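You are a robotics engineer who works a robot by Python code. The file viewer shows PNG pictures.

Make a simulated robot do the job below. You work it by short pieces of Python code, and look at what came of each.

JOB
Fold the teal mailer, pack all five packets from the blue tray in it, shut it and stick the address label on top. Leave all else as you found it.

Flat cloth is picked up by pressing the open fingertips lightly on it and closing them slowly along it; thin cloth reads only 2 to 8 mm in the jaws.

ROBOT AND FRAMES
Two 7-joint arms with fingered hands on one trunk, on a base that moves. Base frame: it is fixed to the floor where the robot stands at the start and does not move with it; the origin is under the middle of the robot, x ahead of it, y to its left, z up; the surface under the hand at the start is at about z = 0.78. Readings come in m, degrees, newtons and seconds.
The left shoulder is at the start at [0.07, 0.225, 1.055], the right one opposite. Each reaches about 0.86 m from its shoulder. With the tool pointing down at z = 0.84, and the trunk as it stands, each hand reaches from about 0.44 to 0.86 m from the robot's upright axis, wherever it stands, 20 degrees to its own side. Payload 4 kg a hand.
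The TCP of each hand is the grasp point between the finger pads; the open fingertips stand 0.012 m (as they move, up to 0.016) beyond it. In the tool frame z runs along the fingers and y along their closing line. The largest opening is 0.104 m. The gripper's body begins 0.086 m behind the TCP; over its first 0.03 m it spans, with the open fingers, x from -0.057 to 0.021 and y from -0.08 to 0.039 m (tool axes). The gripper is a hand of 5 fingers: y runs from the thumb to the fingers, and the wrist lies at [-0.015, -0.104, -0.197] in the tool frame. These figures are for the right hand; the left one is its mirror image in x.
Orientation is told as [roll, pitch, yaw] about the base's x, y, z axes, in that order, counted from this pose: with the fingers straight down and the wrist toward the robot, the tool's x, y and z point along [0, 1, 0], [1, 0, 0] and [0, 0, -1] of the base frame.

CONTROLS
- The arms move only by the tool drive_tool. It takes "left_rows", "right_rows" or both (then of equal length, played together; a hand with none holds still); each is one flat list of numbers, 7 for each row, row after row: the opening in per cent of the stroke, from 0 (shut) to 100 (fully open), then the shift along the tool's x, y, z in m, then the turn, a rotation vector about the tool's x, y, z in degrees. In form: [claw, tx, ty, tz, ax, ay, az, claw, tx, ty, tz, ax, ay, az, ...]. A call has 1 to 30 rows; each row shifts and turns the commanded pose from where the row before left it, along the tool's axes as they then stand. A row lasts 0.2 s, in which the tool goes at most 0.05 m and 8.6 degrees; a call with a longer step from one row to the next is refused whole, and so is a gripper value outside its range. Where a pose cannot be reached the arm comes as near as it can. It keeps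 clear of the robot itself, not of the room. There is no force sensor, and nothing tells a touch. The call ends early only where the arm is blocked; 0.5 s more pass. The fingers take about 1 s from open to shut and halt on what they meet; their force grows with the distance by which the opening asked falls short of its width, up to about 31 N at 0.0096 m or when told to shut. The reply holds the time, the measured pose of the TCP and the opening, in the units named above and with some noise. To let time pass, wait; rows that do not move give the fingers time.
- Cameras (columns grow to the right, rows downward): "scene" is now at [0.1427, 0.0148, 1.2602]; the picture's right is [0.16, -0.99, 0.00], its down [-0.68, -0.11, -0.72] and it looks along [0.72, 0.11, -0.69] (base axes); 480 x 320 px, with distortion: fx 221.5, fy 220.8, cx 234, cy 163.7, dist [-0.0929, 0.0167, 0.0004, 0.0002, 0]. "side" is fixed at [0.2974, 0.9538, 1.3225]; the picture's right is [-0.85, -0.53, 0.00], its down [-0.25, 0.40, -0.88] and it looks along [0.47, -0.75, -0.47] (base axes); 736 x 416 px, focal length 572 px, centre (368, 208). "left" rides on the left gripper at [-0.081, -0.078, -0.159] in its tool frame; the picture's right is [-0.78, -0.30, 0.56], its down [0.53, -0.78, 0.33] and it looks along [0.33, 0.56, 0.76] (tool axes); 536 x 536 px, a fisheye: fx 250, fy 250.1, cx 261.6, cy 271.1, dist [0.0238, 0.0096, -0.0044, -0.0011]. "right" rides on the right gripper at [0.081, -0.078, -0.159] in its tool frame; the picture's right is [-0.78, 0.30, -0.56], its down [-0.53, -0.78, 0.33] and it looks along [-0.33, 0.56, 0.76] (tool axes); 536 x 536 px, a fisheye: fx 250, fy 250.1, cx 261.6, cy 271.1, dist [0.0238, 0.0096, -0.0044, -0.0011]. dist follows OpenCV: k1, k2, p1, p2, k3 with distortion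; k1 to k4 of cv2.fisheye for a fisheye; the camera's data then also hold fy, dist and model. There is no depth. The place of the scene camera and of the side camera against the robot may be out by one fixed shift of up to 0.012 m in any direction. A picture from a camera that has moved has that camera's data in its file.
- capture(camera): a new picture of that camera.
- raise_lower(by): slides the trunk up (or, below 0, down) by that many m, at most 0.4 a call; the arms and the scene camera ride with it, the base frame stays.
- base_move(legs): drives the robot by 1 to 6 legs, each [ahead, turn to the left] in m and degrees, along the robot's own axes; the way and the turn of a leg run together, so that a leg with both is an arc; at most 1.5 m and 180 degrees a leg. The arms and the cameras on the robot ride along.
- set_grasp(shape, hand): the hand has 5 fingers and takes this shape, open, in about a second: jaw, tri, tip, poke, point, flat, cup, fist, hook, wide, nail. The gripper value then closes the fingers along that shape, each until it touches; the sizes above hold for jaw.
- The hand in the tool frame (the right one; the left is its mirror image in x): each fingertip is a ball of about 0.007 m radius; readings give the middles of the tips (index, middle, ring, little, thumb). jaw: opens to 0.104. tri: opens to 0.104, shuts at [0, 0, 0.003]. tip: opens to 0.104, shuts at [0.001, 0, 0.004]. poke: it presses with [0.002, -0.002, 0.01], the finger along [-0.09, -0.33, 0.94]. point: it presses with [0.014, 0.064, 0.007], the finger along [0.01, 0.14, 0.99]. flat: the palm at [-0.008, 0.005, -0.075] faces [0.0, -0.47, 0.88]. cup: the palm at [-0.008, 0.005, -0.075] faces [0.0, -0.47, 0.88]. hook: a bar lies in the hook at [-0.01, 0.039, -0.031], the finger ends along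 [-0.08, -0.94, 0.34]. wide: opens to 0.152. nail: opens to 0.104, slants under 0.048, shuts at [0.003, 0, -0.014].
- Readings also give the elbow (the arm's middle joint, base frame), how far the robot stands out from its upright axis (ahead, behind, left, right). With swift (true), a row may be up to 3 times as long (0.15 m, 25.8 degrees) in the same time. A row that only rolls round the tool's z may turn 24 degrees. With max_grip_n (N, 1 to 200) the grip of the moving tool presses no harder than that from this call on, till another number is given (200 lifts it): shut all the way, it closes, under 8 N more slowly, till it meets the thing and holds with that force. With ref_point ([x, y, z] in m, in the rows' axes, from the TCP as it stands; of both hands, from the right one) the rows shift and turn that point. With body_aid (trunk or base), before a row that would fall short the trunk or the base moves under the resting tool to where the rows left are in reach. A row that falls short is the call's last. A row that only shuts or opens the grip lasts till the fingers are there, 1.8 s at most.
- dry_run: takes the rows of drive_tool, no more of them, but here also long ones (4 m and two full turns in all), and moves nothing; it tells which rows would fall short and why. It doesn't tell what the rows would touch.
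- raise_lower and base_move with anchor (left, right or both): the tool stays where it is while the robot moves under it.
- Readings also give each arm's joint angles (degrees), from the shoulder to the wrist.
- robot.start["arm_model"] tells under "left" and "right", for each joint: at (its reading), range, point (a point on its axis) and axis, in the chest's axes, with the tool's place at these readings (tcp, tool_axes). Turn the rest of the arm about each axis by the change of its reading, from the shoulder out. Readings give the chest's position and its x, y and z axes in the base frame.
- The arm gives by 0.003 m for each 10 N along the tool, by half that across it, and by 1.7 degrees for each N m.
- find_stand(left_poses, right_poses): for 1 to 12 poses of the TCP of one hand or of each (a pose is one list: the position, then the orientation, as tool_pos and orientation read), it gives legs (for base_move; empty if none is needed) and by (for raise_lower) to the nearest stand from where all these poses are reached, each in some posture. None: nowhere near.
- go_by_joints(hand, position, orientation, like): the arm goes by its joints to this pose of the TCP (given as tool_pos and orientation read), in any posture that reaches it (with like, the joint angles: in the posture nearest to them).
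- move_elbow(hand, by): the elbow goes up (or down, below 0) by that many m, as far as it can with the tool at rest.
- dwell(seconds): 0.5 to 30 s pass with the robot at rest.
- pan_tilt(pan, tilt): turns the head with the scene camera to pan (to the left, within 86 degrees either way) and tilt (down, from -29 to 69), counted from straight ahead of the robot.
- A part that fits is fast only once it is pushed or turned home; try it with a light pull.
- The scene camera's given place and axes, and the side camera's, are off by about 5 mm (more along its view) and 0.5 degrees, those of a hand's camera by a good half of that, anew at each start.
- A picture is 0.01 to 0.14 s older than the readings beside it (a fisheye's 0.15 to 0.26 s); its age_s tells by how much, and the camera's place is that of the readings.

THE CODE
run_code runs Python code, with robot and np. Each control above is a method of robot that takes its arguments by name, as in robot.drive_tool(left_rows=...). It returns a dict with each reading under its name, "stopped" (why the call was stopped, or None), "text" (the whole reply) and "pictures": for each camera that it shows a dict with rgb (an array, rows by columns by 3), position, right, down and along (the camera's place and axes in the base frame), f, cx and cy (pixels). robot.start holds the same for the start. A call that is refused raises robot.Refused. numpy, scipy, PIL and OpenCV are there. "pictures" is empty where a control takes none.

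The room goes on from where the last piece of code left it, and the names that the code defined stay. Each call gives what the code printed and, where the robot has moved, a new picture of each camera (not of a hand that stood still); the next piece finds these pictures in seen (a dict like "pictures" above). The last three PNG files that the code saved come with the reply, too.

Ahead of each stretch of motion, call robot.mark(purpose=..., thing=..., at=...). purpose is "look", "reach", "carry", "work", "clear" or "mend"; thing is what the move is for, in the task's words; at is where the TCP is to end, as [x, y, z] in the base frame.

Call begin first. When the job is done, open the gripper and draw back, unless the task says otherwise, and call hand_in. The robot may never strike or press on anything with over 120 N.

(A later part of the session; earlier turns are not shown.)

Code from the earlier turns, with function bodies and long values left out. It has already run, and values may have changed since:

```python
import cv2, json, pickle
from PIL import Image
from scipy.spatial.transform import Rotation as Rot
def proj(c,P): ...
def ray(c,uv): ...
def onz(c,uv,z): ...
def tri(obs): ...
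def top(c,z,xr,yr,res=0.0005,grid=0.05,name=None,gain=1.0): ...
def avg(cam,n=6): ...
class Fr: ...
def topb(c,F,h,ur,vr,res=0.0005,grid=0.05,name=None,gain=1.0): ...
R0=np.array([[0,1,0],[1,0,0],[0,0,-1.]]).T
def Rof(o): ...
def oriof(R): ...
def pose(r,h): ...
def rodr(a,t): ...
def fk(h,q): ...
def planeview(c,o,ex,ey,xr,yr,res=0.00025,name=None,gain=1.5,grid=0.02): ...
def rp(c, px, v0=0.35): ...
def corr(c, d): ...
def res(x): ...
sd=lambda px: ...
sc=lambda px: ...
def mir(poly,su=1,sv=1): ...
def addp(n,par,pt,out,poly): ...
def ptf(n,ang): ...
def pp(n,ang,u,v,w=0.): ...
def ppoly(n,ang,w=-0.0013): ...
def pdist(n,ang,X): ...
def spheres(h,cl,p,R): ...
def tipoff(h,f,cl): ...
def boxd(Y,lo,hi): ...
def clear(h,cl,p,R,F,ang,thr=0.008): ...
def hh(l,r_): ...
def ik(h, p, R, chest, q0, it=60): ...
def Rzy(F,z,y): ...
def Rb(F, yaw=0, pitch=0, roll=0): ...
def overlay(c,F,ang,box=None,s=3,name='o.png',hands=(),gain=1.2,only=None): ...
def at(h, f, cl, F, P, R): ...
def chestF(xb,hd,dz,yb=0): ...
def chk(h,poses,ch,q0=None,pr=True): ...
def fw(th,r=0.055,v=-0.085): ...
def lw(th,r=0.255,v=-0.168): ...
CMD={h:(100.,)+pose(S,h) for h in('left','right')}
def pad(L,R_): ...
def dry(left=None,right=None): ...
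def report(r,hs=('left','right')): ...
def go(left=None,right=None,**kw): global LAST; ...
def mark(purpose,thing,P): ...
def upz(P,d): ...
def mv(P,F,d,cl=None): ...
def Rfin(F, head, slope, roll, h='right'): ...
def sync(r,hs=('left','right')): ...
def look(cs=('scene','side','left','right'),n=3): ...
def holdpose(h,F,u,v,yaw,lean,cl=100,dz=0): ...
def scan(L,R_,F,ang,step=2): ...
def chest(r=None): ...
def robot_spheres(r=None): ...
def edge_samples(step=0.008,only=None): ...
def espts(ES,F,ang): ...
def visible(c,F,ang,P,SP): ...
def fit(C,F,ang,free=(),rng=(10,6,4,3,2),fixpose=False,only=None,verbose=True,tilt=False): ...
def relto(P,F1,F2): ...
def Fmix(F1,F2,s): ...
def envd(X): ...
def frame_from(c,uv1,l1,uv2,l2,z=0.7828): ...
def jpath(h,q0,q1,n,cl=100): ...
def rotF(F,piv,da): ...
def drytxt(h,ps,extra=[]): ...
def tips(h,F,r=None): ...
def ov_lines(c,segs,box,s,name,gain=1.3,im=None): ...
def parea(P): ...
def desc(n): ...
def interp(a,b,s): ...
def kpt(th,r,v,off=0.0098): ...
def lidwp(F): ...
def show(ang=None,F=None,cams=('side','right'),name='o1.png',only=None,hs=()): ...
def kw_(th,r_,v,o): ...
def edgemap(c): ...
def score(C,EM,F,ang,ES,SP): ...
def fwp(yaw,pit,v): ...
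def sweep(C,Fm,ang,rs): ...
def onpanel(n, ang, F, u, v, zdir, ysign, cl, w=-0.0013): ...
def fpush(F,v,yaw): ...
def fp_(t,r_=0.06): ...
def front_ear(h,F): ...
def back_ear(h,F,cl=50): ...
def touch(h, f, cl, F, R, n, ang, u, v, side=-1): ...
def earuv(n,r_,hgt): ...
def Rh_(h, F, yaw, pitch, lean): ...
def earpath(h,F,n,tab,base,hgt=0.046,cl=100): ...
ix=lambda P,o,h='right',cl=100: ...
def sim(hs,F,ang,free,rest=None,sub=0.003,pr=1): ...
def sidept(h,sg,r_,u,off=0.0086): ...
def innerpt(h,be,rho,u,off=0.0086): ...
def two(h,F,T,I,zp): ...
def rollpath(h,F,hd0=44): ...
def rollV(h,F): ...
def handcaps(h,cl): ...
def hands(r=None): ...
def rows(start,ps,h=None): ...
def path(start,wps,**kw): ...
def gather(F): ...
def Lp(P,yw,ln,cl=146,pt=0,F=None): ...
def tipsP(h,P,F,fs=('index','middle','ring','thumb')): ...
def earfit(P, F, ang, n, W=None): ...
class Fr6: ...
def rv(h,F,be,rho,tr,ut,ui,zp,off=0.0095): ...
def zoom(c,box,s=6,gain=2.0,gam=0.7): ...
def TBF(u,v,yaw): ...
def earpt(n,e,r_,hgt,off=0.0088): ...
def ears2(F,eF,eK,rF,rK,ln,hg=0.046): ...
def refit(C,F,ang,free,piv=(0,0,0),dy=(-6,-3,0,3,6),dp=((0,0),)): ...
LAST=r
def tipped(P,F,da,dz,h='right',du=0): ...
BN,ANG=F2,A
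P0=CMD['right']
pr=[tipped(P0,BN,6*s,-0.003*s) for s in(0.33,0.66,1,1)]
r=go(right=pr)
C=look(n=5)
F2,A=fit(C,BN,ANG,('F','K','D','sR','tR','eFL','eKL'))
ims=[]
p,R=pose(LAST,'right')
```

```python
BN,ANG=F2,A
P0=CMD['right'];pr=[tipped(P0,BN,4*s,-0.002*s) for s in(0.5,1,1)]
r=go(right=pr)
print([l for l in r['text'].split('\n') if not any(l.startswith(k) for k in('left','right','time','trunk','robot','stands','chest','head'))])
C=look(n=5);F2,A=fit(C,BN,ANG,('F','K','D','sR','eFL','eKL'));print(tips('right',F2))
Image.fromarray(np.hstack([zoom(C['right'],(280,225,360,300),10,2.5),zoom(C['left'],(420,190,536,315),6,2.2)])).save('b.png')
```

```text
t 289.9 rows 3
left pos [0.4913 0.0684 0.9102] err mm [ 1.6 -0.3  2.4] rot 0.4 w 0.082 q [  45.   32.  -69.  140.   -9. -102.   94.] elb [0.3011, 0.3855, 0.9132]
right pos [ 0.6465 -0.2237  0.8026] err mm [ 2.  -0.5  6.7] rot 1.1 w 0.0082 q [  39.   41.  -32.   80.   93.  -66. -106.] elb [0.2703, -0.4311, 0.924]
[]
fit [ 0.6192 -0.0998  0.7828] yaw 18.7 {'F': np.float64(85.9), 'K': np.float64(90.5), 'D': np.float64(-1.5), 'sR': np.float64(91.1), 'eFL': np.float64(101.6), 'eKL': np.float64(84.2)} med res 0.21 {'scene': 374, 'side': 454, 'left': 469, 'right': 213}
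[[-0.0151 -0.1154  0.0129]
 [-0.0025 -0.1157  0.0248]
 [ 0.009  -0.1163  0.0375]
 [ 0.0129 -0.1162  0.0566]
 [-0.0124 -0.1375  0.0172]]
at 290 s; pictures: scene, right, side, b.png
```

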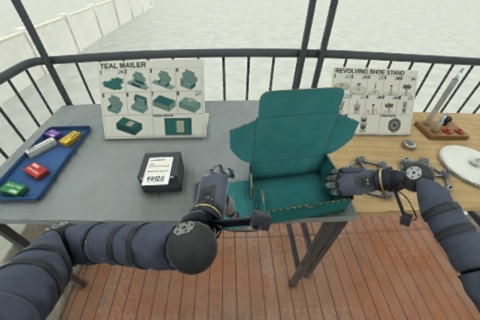

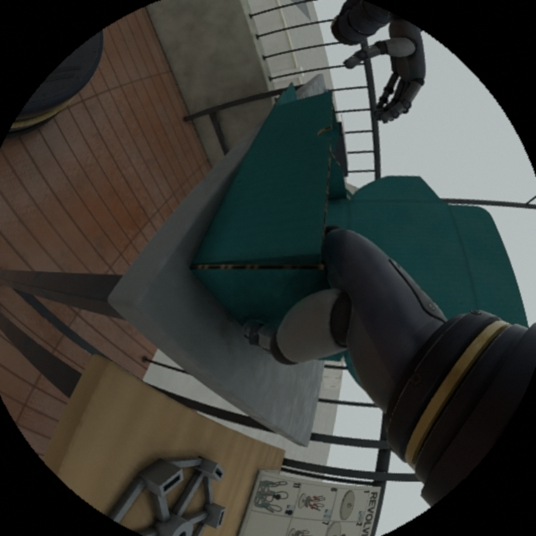

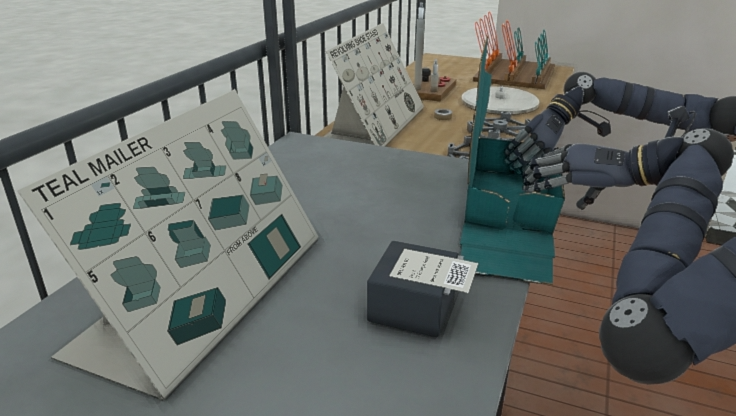

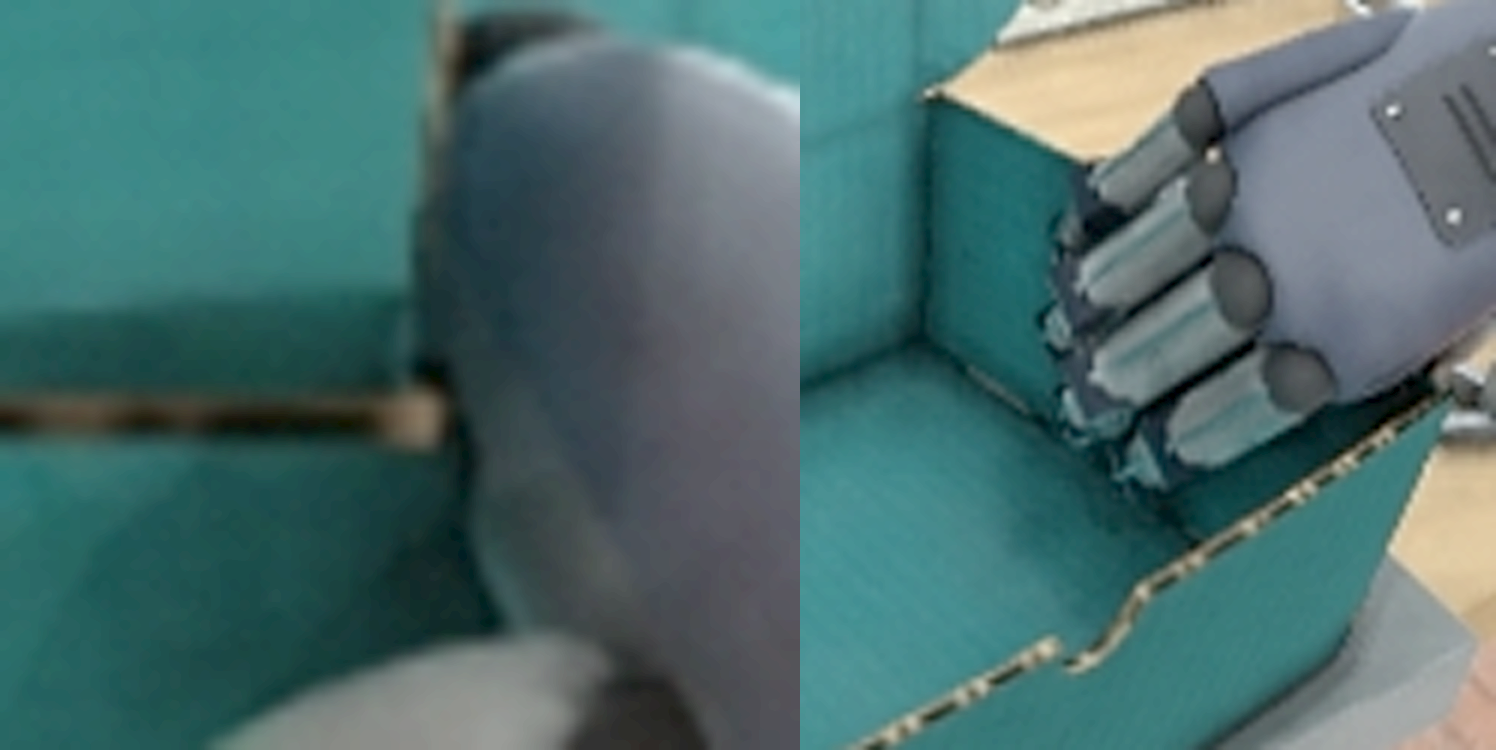

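```python
C=look(n=8)
ims=[topb(C[k],F2,0,(-0.09,0.09),(0.19,0.31),res=0.0002,grid=None,gain=g) for k,g in(('left',2.5),('side',1.8))]
for im in ims:
    for v in(0.206,0.213,0.29,0.294):
        c=int(round((0.31-v)/0.0002));im[::15,c]=(255,0,0)
Image.fromarray(np.hstack(ims)).save('a.png')
# view of the inner wall's plane
def wallview(c,F,v,ur=(-0.09,0.09),hr=(-0.01,0.03),res=0.00015,gain=3):
    U,H=np.meshgrid(np.arange(ur[1],ur[0],-res),np.arange(hr[1],hr[0],-res))
    uv=proj(c,F.w(np.stack([U,np.full_like(U,v),H],-1))).astype(np.float32)
    im=np.clip(cv2.remap(c['rgb'],uv[...,0],uv[...,1],cv2.INTER_CUBIC).astype(float)*gain,0,255).astype(np.uint8)
    for h_ in(0,0.004): im[int(round((hr[1]-h_)/res)),::20]=(255,0,0)
    return im
Image.fromarray(np.vstack([wallview(C['left'],F2,-0.121),wallview(C['side'],F2,-0.121,gain=2.2)])).save('b.png')
```

```text
at 290 s; pictures: a.png, b.png
```

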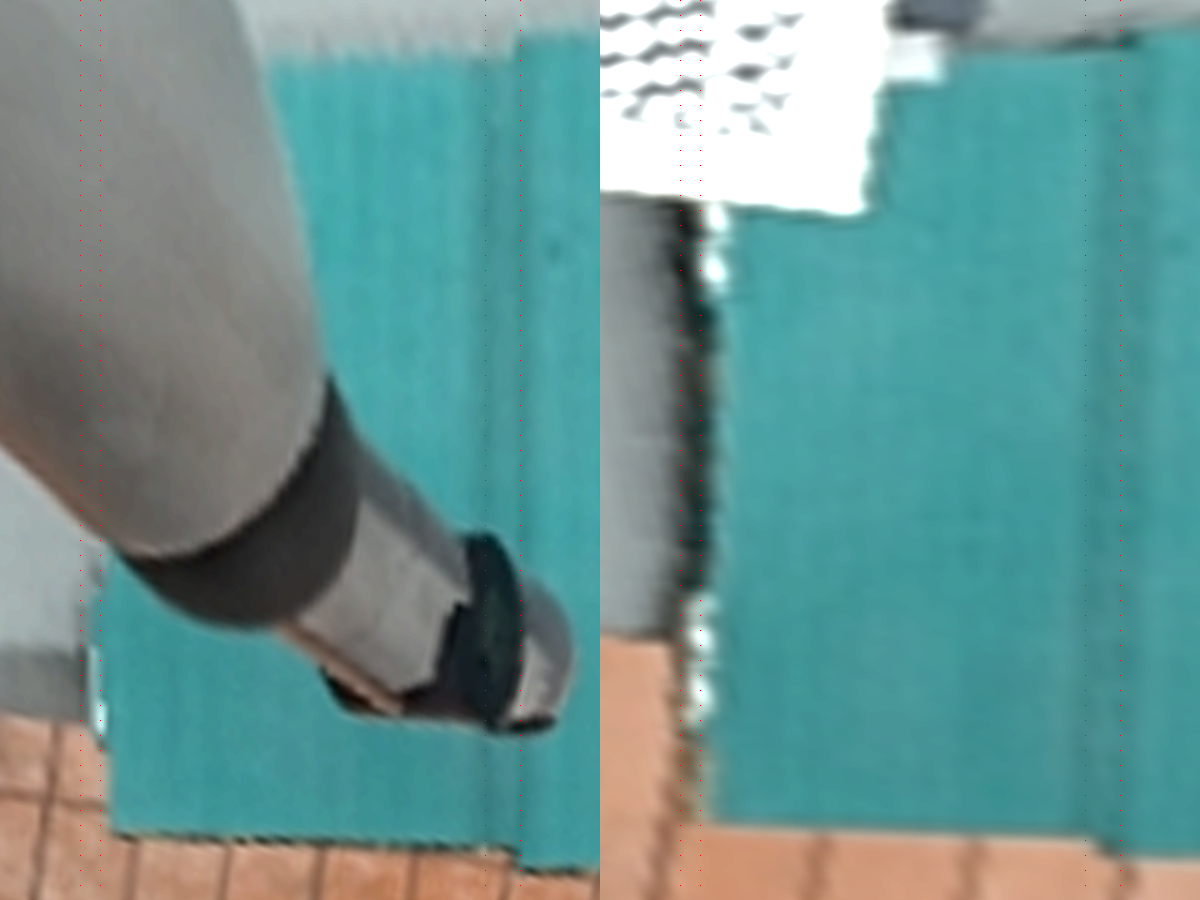

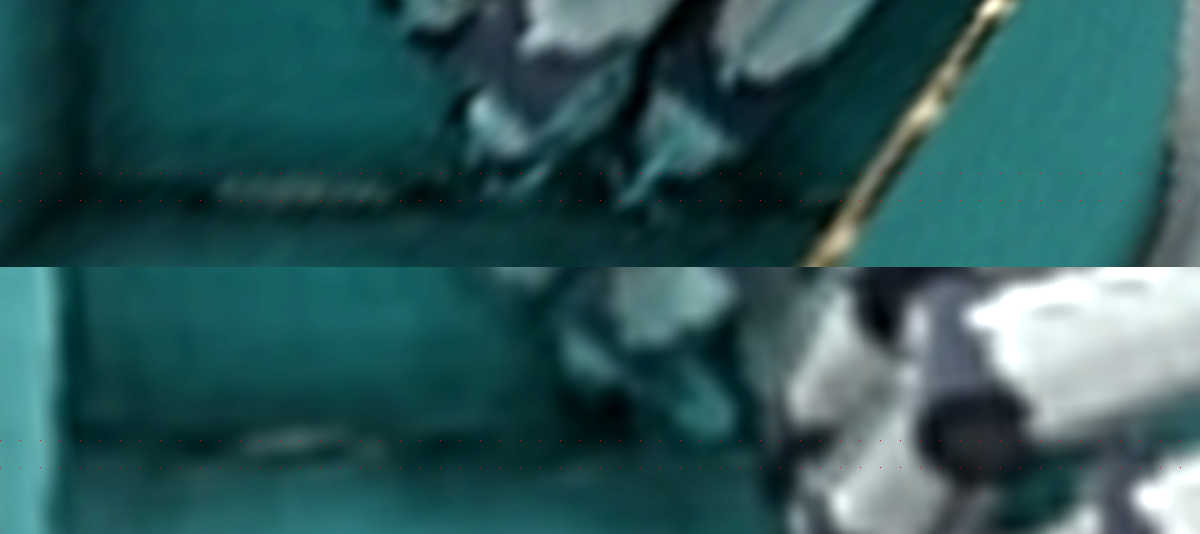

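```python
BN,ANG=F2,dict(A,tR=48,iR=130,eFR=90,eKR=90)
Rease=tipped(CMD['right'],BN,-3,0.003)
res=[]
for f in('index','middle','thumb'):
 for u in(0.05,0.06):
  for hd in(-30,-45,-60,-75):
    for sl in(30,45,60):
      for ro in(-30,0,30,60,90):
        Q=at('left',f,0,BN,(u,-0.121,0.0895),Rfin(BN,hd,sl,ro,'left'))
        X,r_,N=spheres('left',*Q);Xl=BN.l(X)
        dl=min((pdist(n,ANG,Xl)-r_).min() for n in('K','D','fR','F'))
        if dl<0.005: continue
        k=[i for i,n in enumerate(N) if n!=f+'T'];dw=min((pdist(n,ANG,Xl[k])-r_[k]).min() for n in('sR','iR'))
        d=float(hh(Q,Rease).split()[-1])
        if d<6: continue
        q,e=chk('left',[Q],chest(),[45,0,-60,90,0,-70,80],pr=False)
        res.append((f,u,hd,sl,ro,round(dl*1000),round(dw*1000),d,np.round(q).astype(int).tolist(),np.round(e).tolist()))
for x in res:
    if x[-1][0]<3: print(x)
print(len(res))
```

```text
('middle', 0.05, -60, 45, 90, 9, 4, 10.0, [71, -21, -79, 47, 11, -75, 138], [0.0, 0.0])
('middle', 0.05, -75, 30, 90, 7, 3, 6.0, [46, -14, -51, 66, -17, -55, 120], [0.0, 0.0])
16
at 290 s; pictures: none, as the robot has not moved
```

```python
Rup=tipped(CMD['right'],BN,-37,0.0075)
print(Rot.from_matrix(BN.R.T@Rup[2]@R0.T).as_euler('xyz',degrees=True),tipsP('right',(8,)+Rup[1:],BN).round(3).tolist(),[c for c in clear('right',8,*Rup[1:],BN,ANG,0.012) if 'T ' not in c],chk('right',[Rup],chest(),LAST['right_joint angles']))
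res=[]
for f in('index','thumb'):
 for u in(-0.068,):
  for yw in(15,5,-5,-15):
    for pt in(25,35,45,55):
      for ln in(0,15,30,45):
        Q=at('left',f,0,BN,(u,-0.121,0.0895),Rb(BN,yw,pt,-ln))
        X,r_,N=spheres('left',*Q);Xl=BN.l(X)
        k=[i for i,n in enumerate(N) if n!=f+'T'];dw=min((pdist(n,ANG,Xl[k])-r_[k]).min() for n in('sR','iR','F'))
        d=float(hh(Q,(8,)+Rup[1:]).split()[-1])
        if d<5 or dw<0.005: continue
        q,e=chk('left',[Q],chest(),[45,0,-60,90,0,-70,80],pr=False)
        res.append((f,u,yw,pt,ln,round(dw*1000),d,np.round(q).astype(int).tolist(),np.round(e).tolist()))
for x in res:
    if x[-1][0]<3: print(x)
print(len(res))
```

```text
[ 63.  26. -45.  45.  88. -95. -93.] err 0 mm 0 deg elbow [ 0.37 -0.35  0.99]
[-1.6917 -0.2909 85.0679] [[-0.018, -0.113, 0.015], [-0.001, -0.115, 0.016], [0.016, -0.115, 0.02], [-0.014, -0.137, 0.017]] ['tR:palm 3'] (array([ 63.3951,  25.583 , -44.9761,  45.2921,  87.8137, -94.8627, -92.6833]), array([0.0004, 0.0003]))
('thumb', -0.068, -5, 35, 15, 5, 5.0, [56, -21, -80, 68, -21, -87, 95], [0.0, 0.0])
10
at 290 s; pictures: none, as the robot has not moved
```

```python
Rup=tipped(CMD['right'],BN,-40,0.009)
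print(Rot.from_matrix(BN.R.T@Rup[2]@R0.T).as_euler('xyz',degrees=True),tipsP('right',(8,)+Rup[1:],BN).round(3).tolist(),[c for c in clear('right',8,*Rup[1:],BN,ANG,0.02) if 'T ' not in c],chk('right',[Rup],chest(),LAST['right_joint angles']),drytxt('right',path(CMD['right'],[Rup],v=0.01,w=5)))
res=[]
for u in(-0.070,):
  for yw in(10,5,0,-5,-10):
    for pt in(30,36,42,48):
      for ln in(10,20,30,40):
        Q=at('left','thumb',0,BN,(u,-0.121,0.0895),Rb(BN,yw,pt,-ln))
        X,r_,N=spheres('left',*Q);Xl=BN.l(X)
        k=[i for i,n in enumerate(N) if n!='thumbT'];dw=min((pdist(n,ANG,Xl[k])-r_[k]).min() for n in('sR','iR','F'))
        d=hh(Q,(8,)+Rup[1:])
        if float(d.split()[-1])<6: continue
        q,e=chk('left',[Q],chest(),[45,0,-60,90,0,-70,80],pr=False)
        res.append((yw,pt,ln,round(dw*1000),d,np.round(q).astype(int).tolist(),np.round(e).tolist()))
for x in res:
    if x[-1][0]<1: print(x)
print(len(res))
```

```text
[ 66.  23. -46.  40.  87. -97. -93.] err 0 mm 0 deg elbow [ 0.38 -0.34  1.  ]
[ 1.2972 -0.0327 85.0594] [[-0.018, -0.113, 0.017], [-0.001, -0.115, 0.017], [0.016, -0.115, 0.02], [-0.014, -0.137, 0.018]] ['tR:palm 2'] (array([ 65.62  ,  23.3044, -45.7091,  40.0707,  86.9571, -97.1395, -93.1059]), array([0.0005, 0.0004])) every row is in reach
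(10, 30, 30, 6, 'ringM-palm 13', [56, -21, -82, 68, -20, -90, 111], [0.0, 0.0])
(10, 30, 40, 5, 'ringM-palm 10', [47, -17, -75, 74, -33, -80, 111], [0.0, 0.0])
(10, 36, 40, 4, 'ringM-palm 11', [47, -17, -78, 73, -37, -80, 113], [0.0, 0.0])
(10, 42, 40, 3, 'ringT-palm 12', [47, -17, -81, 71, -43, -80, 113], [0.0, 0.0])
(10, 48, 40, 2, 'ringT-palm 11', [47, -17, -84, 69, -47, -81, 115], [0.0, 0.0])
(5, 30, 30, 5, 'ringM-palm 10', [48, -19, -73, 72, -29, -83, 101], [0.0, 0.0])
(5, 30, 40, 4, 'ringM-palm 7', [44, -14, -72, 78, -34, -74, 107], [0.0, 0.0])
(5, 36, 30, 5, 'ringT-palm 12', [51, -19, -80, 71, -30, -85, 106], [0.0, 0.0])
(5, 36, 40, 5, 'ringM-palm 8', [45, -14, -76, 76, -38, -74, 109], [0.0, 0.0])
(5, 42, 30, 4, 'ringT-palm 12', [50, -19, -82, 69, -36, -84, 107], [0.0, 0.0])
(5, 42, 40, 4, 'ringT-palm 9', [45, -14, -79, 75, -43, -75, 111], [0.0, 0.0])
(5, 48, 30, 3, 'ringT-palm 12', [49, -19, -84, 67, -42, -84, 108], [0.0, 0.0])
(5, 48, 40, 3, 'ringT-palm 9', [46, -14, -83, 73, -47, -75, 114], [0.0, 0.0])
(0, 30, 20, 6, 'ringM-palm 11', [56, -21, -78, 68, -18, -88, 98], [0.0, 0.0])
(0, 30, 30, 5, 'ringM-palm 7', [47, -17, -72, 76, -28, -78, 98], [0.0, 0.0])
(0, 36, 20, 5, 'ringT-palm 12', [58, -21, -85, 68, -19, -89, 103], [0.0, 0.0])
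(0, 36, 30, 5, 'ringM-palm 9', [47, -16, -76, 75, -33, -78, 101], [0.0, 0.0])
(0, 42, 20, 4, 'ringT-palm 12', [59, -21, -90, 67, -22, -90, 106], [0.0, 0.0])
(0, 42, 30, 4, 'ringT-palm 10', [48, -16, -79, 74, -37, -78, 104], [0.0, 0.0])
(0, 42, 40, 4, 'ringM-palm 6', [44, -11, -77, 78, -42, -68, 109], [0.0, 0.0])
(0, 48, 30, 3, 'ringT-palm 10', [48, -16, -83, 72, -43, -79, 106], [0.0, 0.0])
(0, 48, 40, 3, 'ringT-palm 7', [46, -11, -81, 76, -47, -69, 113], [0.0, 0.0])
(-5, 30, 20, 5, 'ringM-palm 8', [50, -19, -72, 72, -23, -82, 91], [0.0, 0.0])
(-5, 36, 20, 6, 'ringT-palm 9', [52, -18, -78, 72, -26, -83, 96], [0.0, 0.0])
(-5, 36, 30, 5, 'ringM-palm 6', [46, -13, -74, 78, -32, -73, 98], [0.0, 0.0])
(-5, 42, 20, 5, 'ringT-palm 10', [52, -18, -82, 71, -31, -83, 98], [0.0, 0.0])
(-5, 42, 30, 5, 'ringT-palm 7', [46, -13, -77, 77, -37, -73, 101], [0.0, 0.0])
(-5, 48, 20, 3, 'ringT-palm 11', [50, -18, -83, 69, -39, -82, 99], [0.0, 0.0])
(-5, 48, 30, 4, 'ringT-palm 8', [47, -13, -81, 75, -43, -73, 104], [0.0, 0.0])
(-10, 30, 10, 6, 'ringT-palm 9', [60, -21, -81, 68, -11, -87, 91], [0.0, 0.0])
(-10, 30, 20, 5, 'ringM-palm 6', [51, -16, -72, 76, -20, -78, 89], [0.0, 0.0])
(-10, 36, 10, 6, 'ringT-palm 10', [56, -21, -81, 68, -20, -87, 91], [0.0, 0.0])
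(-10, 36, 20, 6, 'ringT-palm 7', [49, -16, -75, 76, -27, -77, 91], [0.0, 0.0])
(-10, 42, 10, 5, 'ringT-palm 11', [55, -21, -83, 67, -27, -86, 93], [0.0, 0.0])
(-10, 42, 20, 5, 'ringT-palm 8', [49, -15, -78, 75, -33, -77, 94], [0.0, 0.0])
(-10, 48, 10, 4, 'ringT-palm 12', [56, -21, -89, 66, -30, -87, 97], [0.0, 0.0])
(-10, 48, 20, 4, 'ringT-palm 9', [49, -15, -82, 74, -39, -77, 97], [0.0, 0.0])
(-10, 48, 30, 4, 'ringT-palm 6', [46, -10, -80, 78, -43, -67, 103], [0.0, 0.0])
66
at 290 s; pictures: scene, side
```

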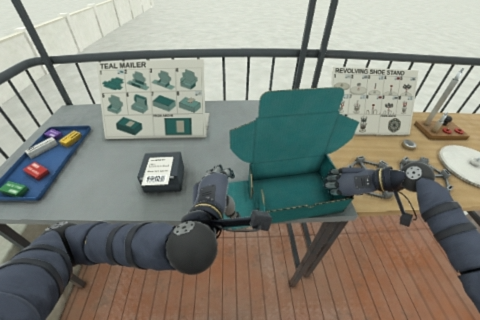

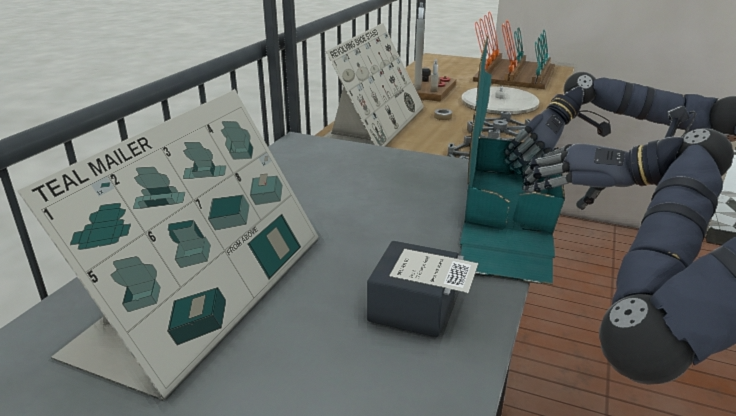

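```python
Rup=tipped(CMD['right'],BN,-40,0.0065)
RL=Rb(BN,0,33,-23)
Qh=at('left','thumb',0,BN,(-0.074,-0.118,0.104),RL)
Qm=at('left','thumb',25,BN,(-0.10,0.02,0.135),Rb(BN,-12,38,-25))
pr=path(CMD['right'],[Rup],v=0.01,w=5);pl=path(CMD['left'],[Qm,Qh],v=0.032,w=7);print(len(pl),len(pr))
scan(pl,[(8,)+p[1:] for p in pr],BN,ANG,step=2);print(drytxt('left',pl))
```

```text
11 8
0 [] ['base:indexT 1', 'F:palm 4', 'eFR:palm -4', 'eKR:ringT 2', 'sR:palm -6', 'tR:palm -13', 'iR:palm -13', 'table:indexT 3'] indexT-palm 247
2 [] ['base:indexT 2', 'eFR:thumbT 3', 'eKR:ringT 2', 'sR:thumbT 1', 'tR:palm -4', 'iR:ringT -4', 'table:indexT 5'] indexT-palm 190
4 [] ['base:indexT 4', 'eFR:thumbT 3', 'eKR:ringT 2', 'sR:thumbT 1', 'tR:palm 3', 'iR:ringT -4', 'table:indexT 7'] indexT-palm 137
6 [] ['base:indexT 6', 'eFR:thumbT 3', 'eKR:ringT 2', 'sR:thumbT 1', 'tR:palm 2', 'iR:ringT -4'] indexT-palm 92
8 [] ['base:middleT 7', 'eFR:thumbT 3', 'eKR:ringT 2', 'sR:thumbT 1', 'tR:palm -0', 'iR:ringT -4'] middleT-palm 50
10 [] ['base:middleT 7', 'eFR:thumbT 3', 'eKR:ringT 2', 'sR:thumbT 1', 'tR:palm -0', 'iR:ringT -4'] ringT-palm 17
10 [] ['base:middleT 7', 'eFR:thumbT 3', 'eKR:ringT 2', 'sR:thumbT 1', 'tR:palm -0', 'iR:ringT -4'] ringT-palm 17
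every row is in reach
at 290 s; pictures: scene, side
```

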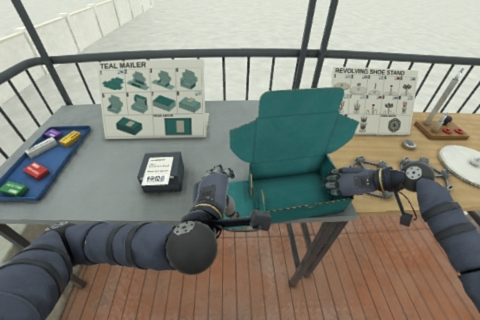

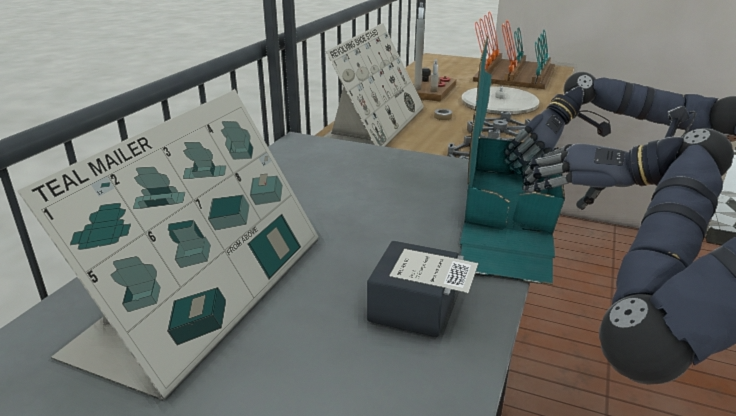

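```python
mark('reach','top of the right inner wall',Qh)
go(left=pl,right=pr)
C=look(n=5);F2,A=fit(C,BN,ANG,('F','K','D','sR','tR','eFL','eKL'));print(tips('right',F2),tips('left',F2))
show(A,F2,('left','right'),'a.png',only=('sR','tR','F'))
```

```text
t 293.3 rows 11
left pos [ 0.5928 -0.2342  0.8944] err mm [ 1.4 -1.7  0.9] rot 0.2 w 0.0 q [ 63. -18. -87.  73. -11. -90. 107.] elb [0.3698, 0.1029, 0.978]
right pos [ 0.6477 -0.2232  0.8007] err mm [ 0.5 -0.9 -0.5] rot 0.2 w 0.0083 q [ 66.  24. -47.  41.  88. -97. -93.] elb [0.3828, -0.3428, 0.999]
fit [ 0.6216 -0.1006  0.7828] yaw 17.5 {'F': np.float64(84.9), 'K': np.float64(93.2), 'D': np.float64(-6.5), 'sR': np.float64(93.3), 'tR': np.float64(45.2), 'eFL': np.float64(99.3), 'eKL': np.float64(83.1)} med res 0.17 {'scene': 289, 'side': 531, 'left': 187, 'right': 134}
[[-0.0178 -0.1141  0.0134]
 [-0.0004 -0.1139  0.0147]
 [ 0.0165 -0.1141  0.0173]
 [ 0.0315 -0.1136  0.0298]
 [-0.0138 -0.135   0.015 ]] [[-0.0638 -0.1258  0.1139]
 [-0.0622 -0.1096  0.1056]
 [-0.0604 -0.0937  0.1042]
 [-0.0605 -0.0739  0.1101]
 [-0.0704 -0.1191  0.1073]]
at 293 s; pictures: scene, right, left, side, a.png
```

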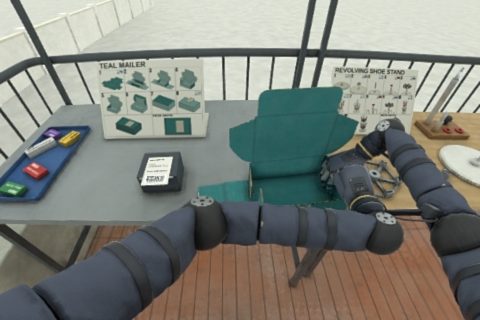

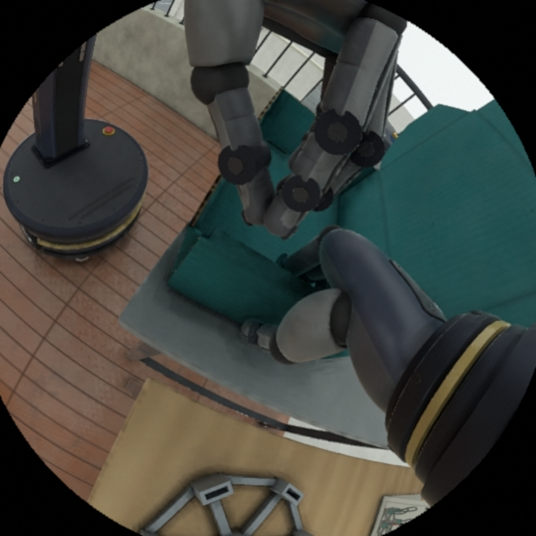

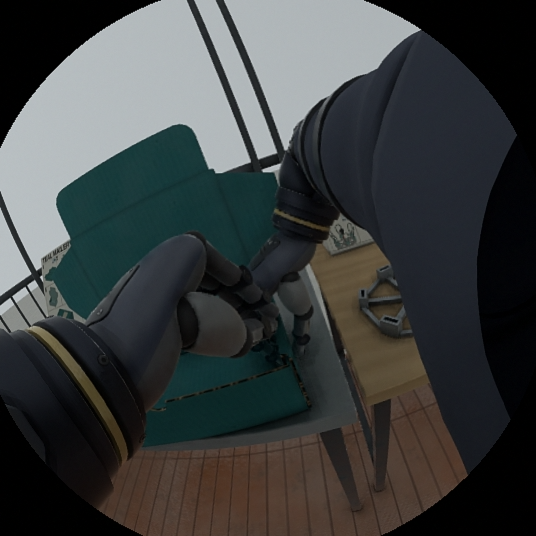

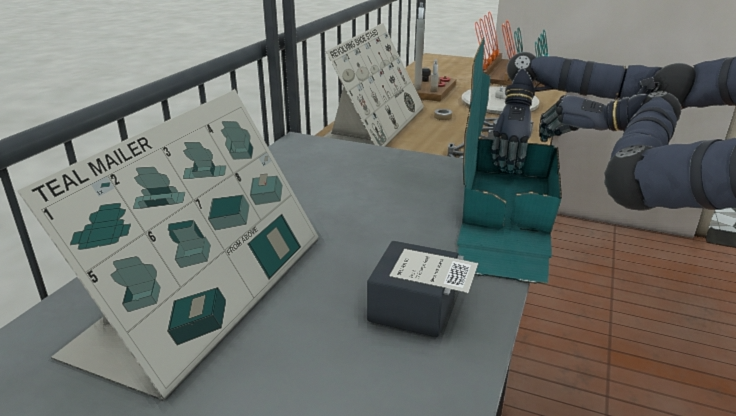

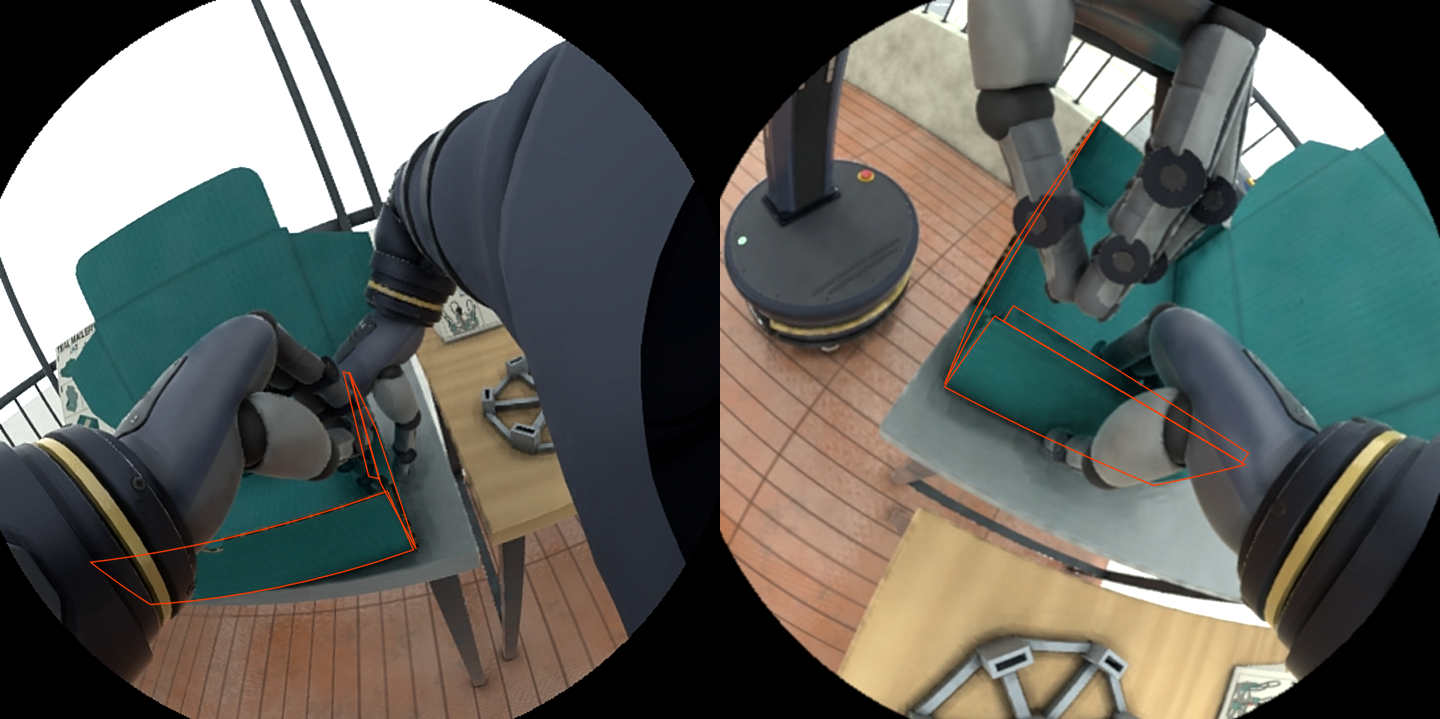

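```python
BN,ANG=F2,A
P0=CMD['left'];pl=[mv(P0,BN,[0.002*min(1,d/0.015),-0.0005,-d]) for d in(0.008,0.015,0.019,0.0225,0.026,0.026)]
mark('work','right inner wall: press its top down',pl[-1])
r=go(left=pl,max_grip_n=200)
def extra(r): print([l for l in r['text'].split('\n') if not any(l.startswith(k) for k in('left','right','time','trunk','robot','stands','chest','head'))])
extra(r)
C=look(n=5);F2,A=fit(C,BN,ANG,('F','K','D','sR','tR','eFL','eKL'));print(tips('right',F2),tips('left',F2))
Image.fromarray(np.hstack([zoom(C['right'],(160,190,310,330),6,2.5),zoom(C['side'],(470,110,570,194),10,2.0)])).save('b.png')
```

```text
t 295.0 rows 6
left pos [ 0.5956 -0.2353  0.8724] err mm [ 2.2 -2.9  4.9] rot 0.3 w 0.0 q [ 61. -18. -88.  71. -13. -88. 109.] elb [0.3635, 0.1016, 0.9658]
right pos [ 0.6475 -0.2233  0.8009] err mm [ 0.3 -1.  -0.3] rot 0.3 w 0.0052 q [ 66.  24. -47.  41.  88. -97. -93.] elb [0.3828, -0.3428, 0.999]
[]
fit [ 0.6211 -0.1006  0.7828] yaw 17.5 {'F': np.float64(85.4), 'K': np.float64(93.2), 'D': np.float64(-6.9), 'sR': np.float64(93.2), 'tR': np.float64(44.7), 'eFL': np.float64(100.0), 'eKL': np.float64(82.9)} med res 0.18 {'scene': 323, 'side': 499, 'left': 184, 'right': 156}
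[[-0.0176 -0.1143  0.0136]
 [-0.0013 -0.1138  0.0135]
 [ 0.0167 -0.1143  0.0175]
 [ 0.0318 -0.1138  0.0299]
 [-0.0128 -0.136   0.0149]] [[-0.0615 -0.1287  0.0904]
 [-0.0591 -0.1104  0.0844]
 [-0.0576 -0.0958  0.0821]
 [-0.0578 -0.0759  0.0879]
 [-0.0627 -0.1196  0.0906]]
at 296 s; pictures: scene, left, side, b.png
```

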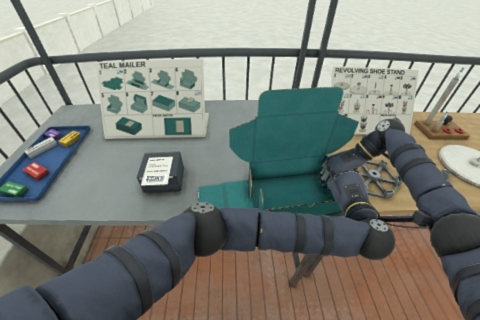

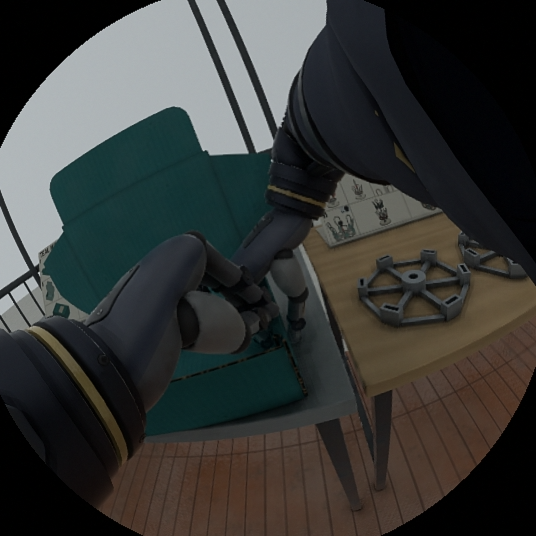

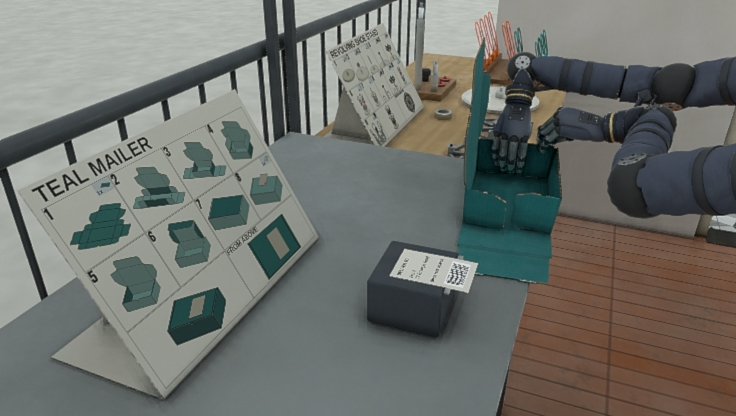

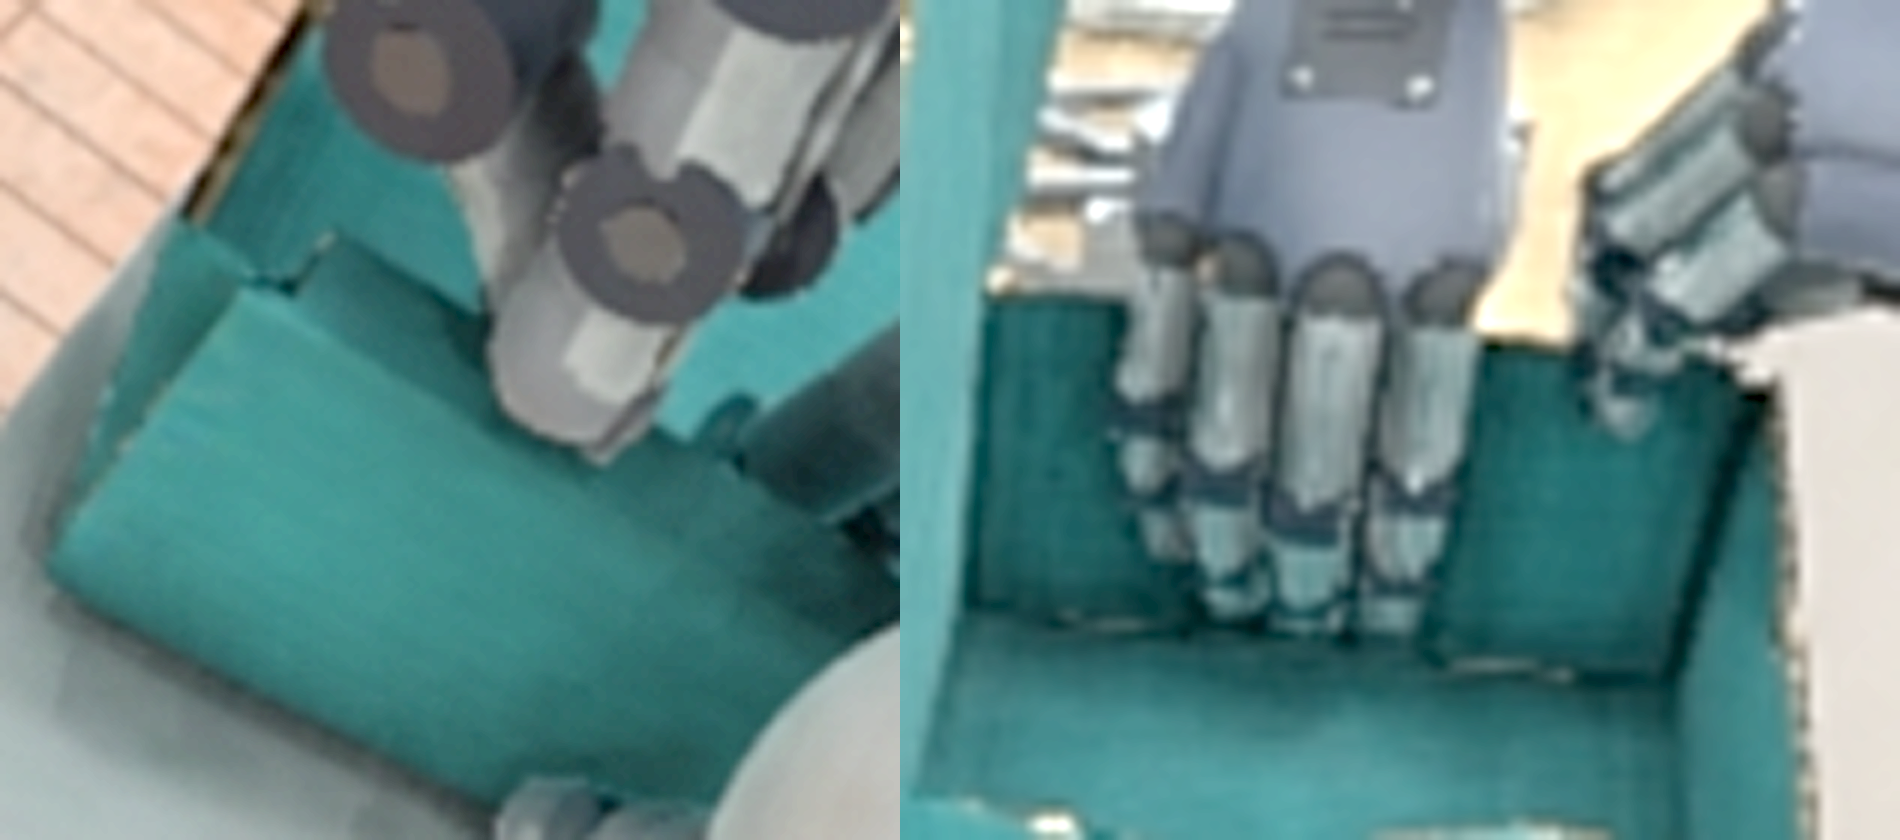

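```python
P1=CMD['left'];Pe=upz(P1,0.008)
r=go(left=[upz(P1,0.004),Pe]);extra(r)
r=go(right=[CMD['right']]*3,max_grip_n=200);extra(r);print(tips('right',F2))
r=go(left=[upz(P1,0.004),P1,upz(P1,-0.003),upz(P1,-0.005),upz(P1,-0.005)]);extra(r)
C=look(n=5);F2,A=fit(C,BN,ANG,('F','K','D','sR','tR','eFL','eKL'));print(tips('right',F2),tips('left',F2))
Image.fromarray(np.hstack([zoom(C['right'],(160,190,310,330),6,2.5),zoom(C['side'],(470,110,570,194),10,2.0)])).save('b.png')
```

```text
t 297.2 rows 2
left pos [ 0.5947 -0.233   0.8767] err mm [ 1.3 -0.6  1.2] rot 0.1 w 0.0 q [ 61. -18. -88.  72. -12. -89. 108.] elb [0.3638, 0.1035, 0.9659]
right pos [ 0.6478 -0.2233  0.8008] err mm [ 0.6 -1.  -0.4] rot 0.3 w 0.0053 q [ 66.  24. -47.  41.  88. -97. -93.] elb [0.3828, -0.3428, 0.999]
[]
t 298.2 rows 3
left pos [ 0.5949 -0.2328  0.8764] err mm [ 1.5 -0.4  0.9] rot 0.1 w 0.0 q [ 61. -18. -88.  71. -12. -89. 108.] elb [0.3638, 0.1035, 0.9659]
right pos [ 0.6479 -0.2233  0.8004] err mm [ 0.7 -1.  -0.8] rot 0.5 w 0.0041 q [ 66.  24. -47.  40.  88. -97. -93.] elb [0.3814, -0.345, 1.0015]
[]
[[-0.0178 -0.1138  0.0135]
 [ 0.0001 -0.1164  0.0154]
 [ 0.0163 -0.1192  0.0167]
 [ 0.0324 -0.116   0.0291]
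 [-0.0145 -0.1328  0.0155]]
t 299.9 rows 5
left pos [ 0.5932 -0.2327  0.8753] err mm [-0.2 -0.3 12.8] rot 1.1 w 0.0 q [ 61. -18. -88.  71. -14. -88. 108.] elb [0.3643, 0.1035, 0.9647]
right pos [ 0.6475 -0.2234  0.8003] err mm [ 0.3 -1.1 -0.9] rot 0.3 w 0.0038 q [ 66.  24. -47.  40.  88. -96. -93.] elb [0.3839, -0.3465, 0.9992]
[]
fit [ 0.6246 -0.1006  0.7828] yaw 15.7 {'F': np.float64(89.8), 'K': np.float64(98.8), 'D': np.float64(-10.4), 'sR': np.float64(95.2), 'tR': np.float64(45.9), 'eFL': np.float64(90.4), 'eKL': np.float64(91.2)} med res 0.26 {'scene': 204, 'side': 373, 'left': 106, 'right': 100}
[[-0.0178 -0.1134  0.0133]
 [ 0.0002 -0.1154  0.0154]
 [ 0.0165 -0.1177  0.0167]
 [ 0.0321 -0.1162  0.0293]
 [-0.0128 -0.1319  0.0144]] [[-0.0628 -0.1257  0.092 ]
 [-0.0585 -0.1083  0.0875]
 [-0.062  -0.0931  0.0827]
 [-0.0639 -0.0739  0.0879]
 [-0.0631 -0.116   0.0944]]
at 311 s; pictures: scene, left, side, b.png
```

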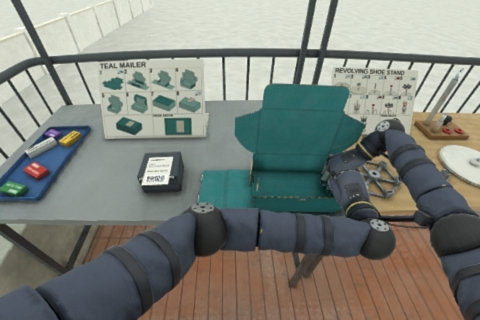

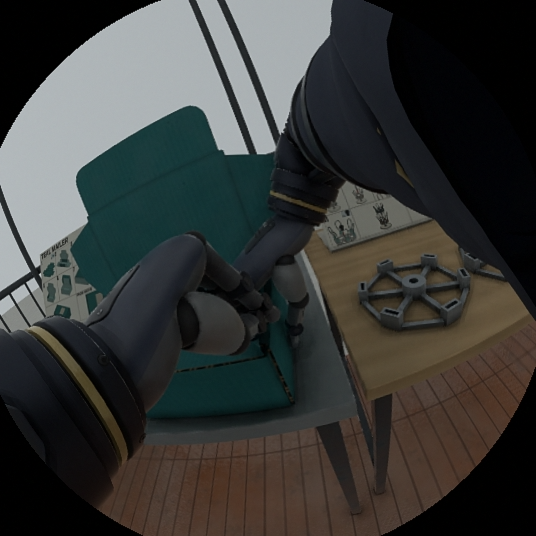

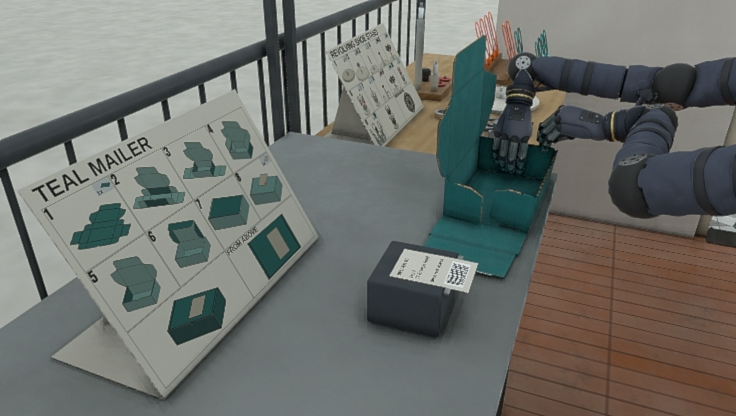

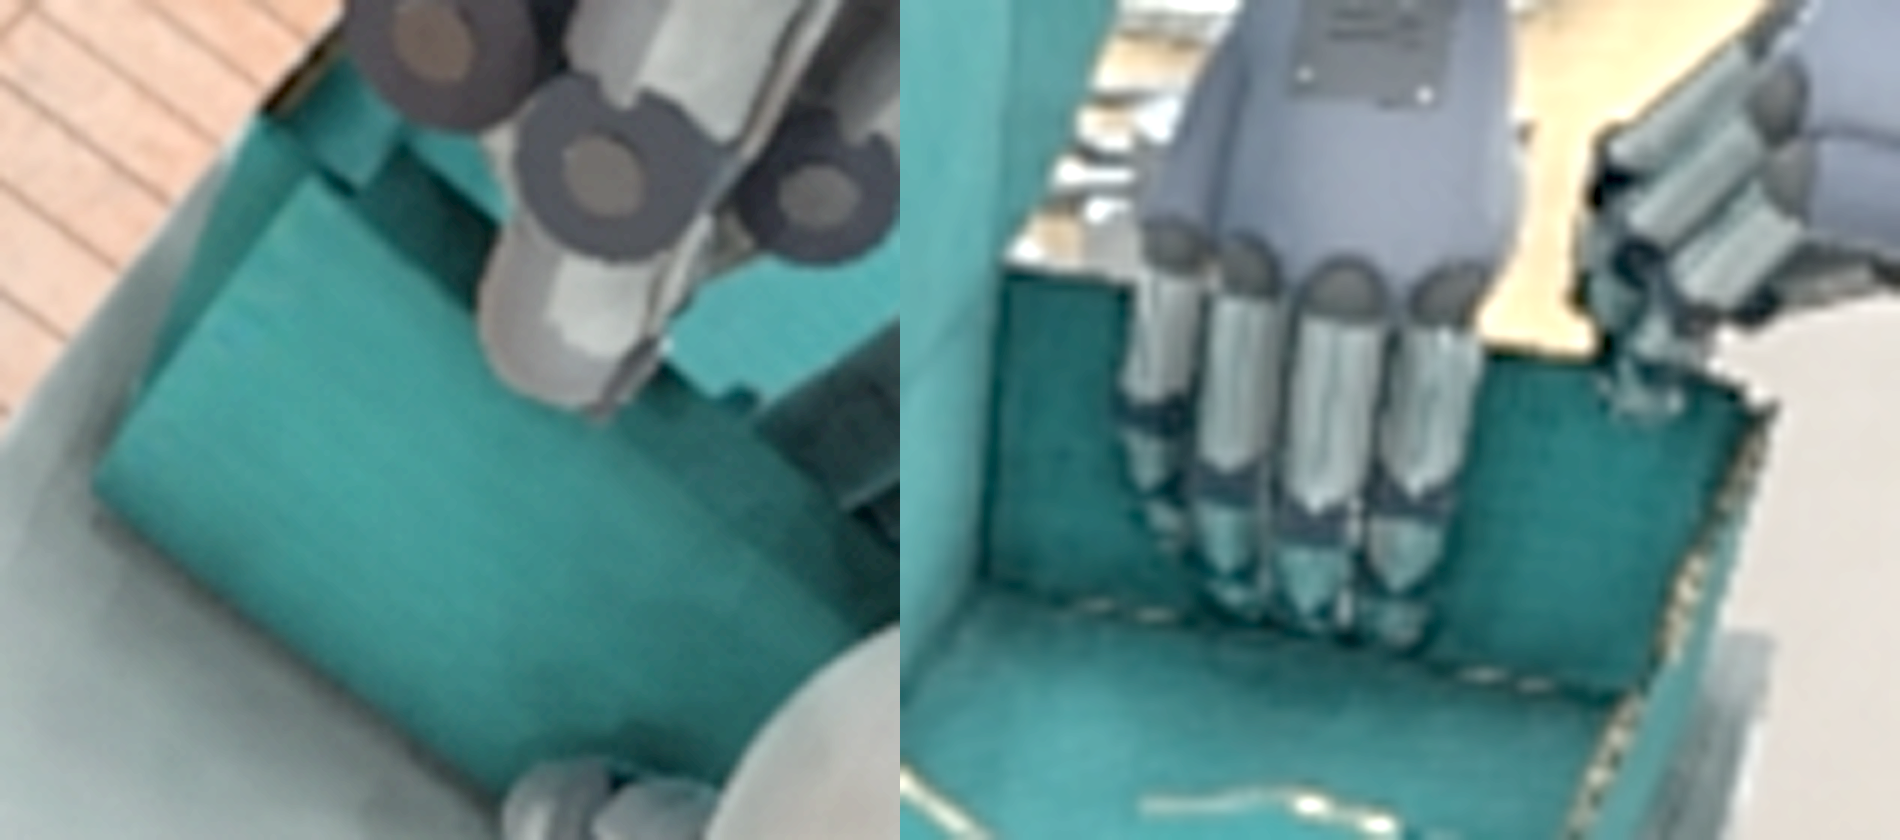

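```python
F2,A=refit(C,BN,ANG,('F','K','D','sR','tR','eFL','eKL'),piv=(-0.016,-0.124,0),dy=(-18,2))
F3,A3=fit6(C,F2,A,('F','K','D','sR','tR','eFL','eKL'))
print(tips('right',F2),tips('left',F2))
show(A,F2,('left','right'),'a.png');show(A,F2,('side','scene'),'b.png')
```

```text
[(566, -9.75, 0.0, 0.0), (544, -9.0, 0.0, 0.0), (539, -10.5, 0.0, 0.0), (481, -11.25, 0.0, 0.0)]
fit [ 0.6417 -0.0979  0.7828] yaw 7.6 {'F': np.float64(85.1), 'K': np.float64(91.5), 'D': np.float64(-4.0), 'sR': np.float64(92.8), 'tR': np.float64(37.8), 'eFL': np.float64(95.4), 'eKL': np.float64(81.9)} med res 0.19 {'scene': 346, 'side': 502, 'left': 155, 'right': 154}
fit [ 0.6418 -0.0969  0.7834] yaw 7.7 rx 0.5 ry -0.3 {'F': np.float64(85.1), 'K': np.float64(91.7), 'D': np.float64(-4.5), 'sR': np.float64(92.8), 'tR': np.float64(41.9), 'eFL': np.float64(94.8), 'eKL': np.float64(82.0)} med res 0.19 {'scene': 350, 'side': 505, 'left': 159, 'right': 170}
[[-0.019  -0.1152  0.0133]
 [-0.0009 -0.1147  0.0154]
 [ 0.0155 -0.1147  0.0167]
 [ 0.0308 -0.111   0.0293]
 [-0.0115 -0.1328  0.0144]] [[-0.0618 -0.1338  0.092 ]
 [-0.06   -0.1159  0.0875]
 [-0.0657 -0.1015  0.0827]
 [-0.0702 -0.0827  0.0879]
 [-0.0635 -0.1242  0.0944]]
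at 311 s; pictures: a.png, b.png
```

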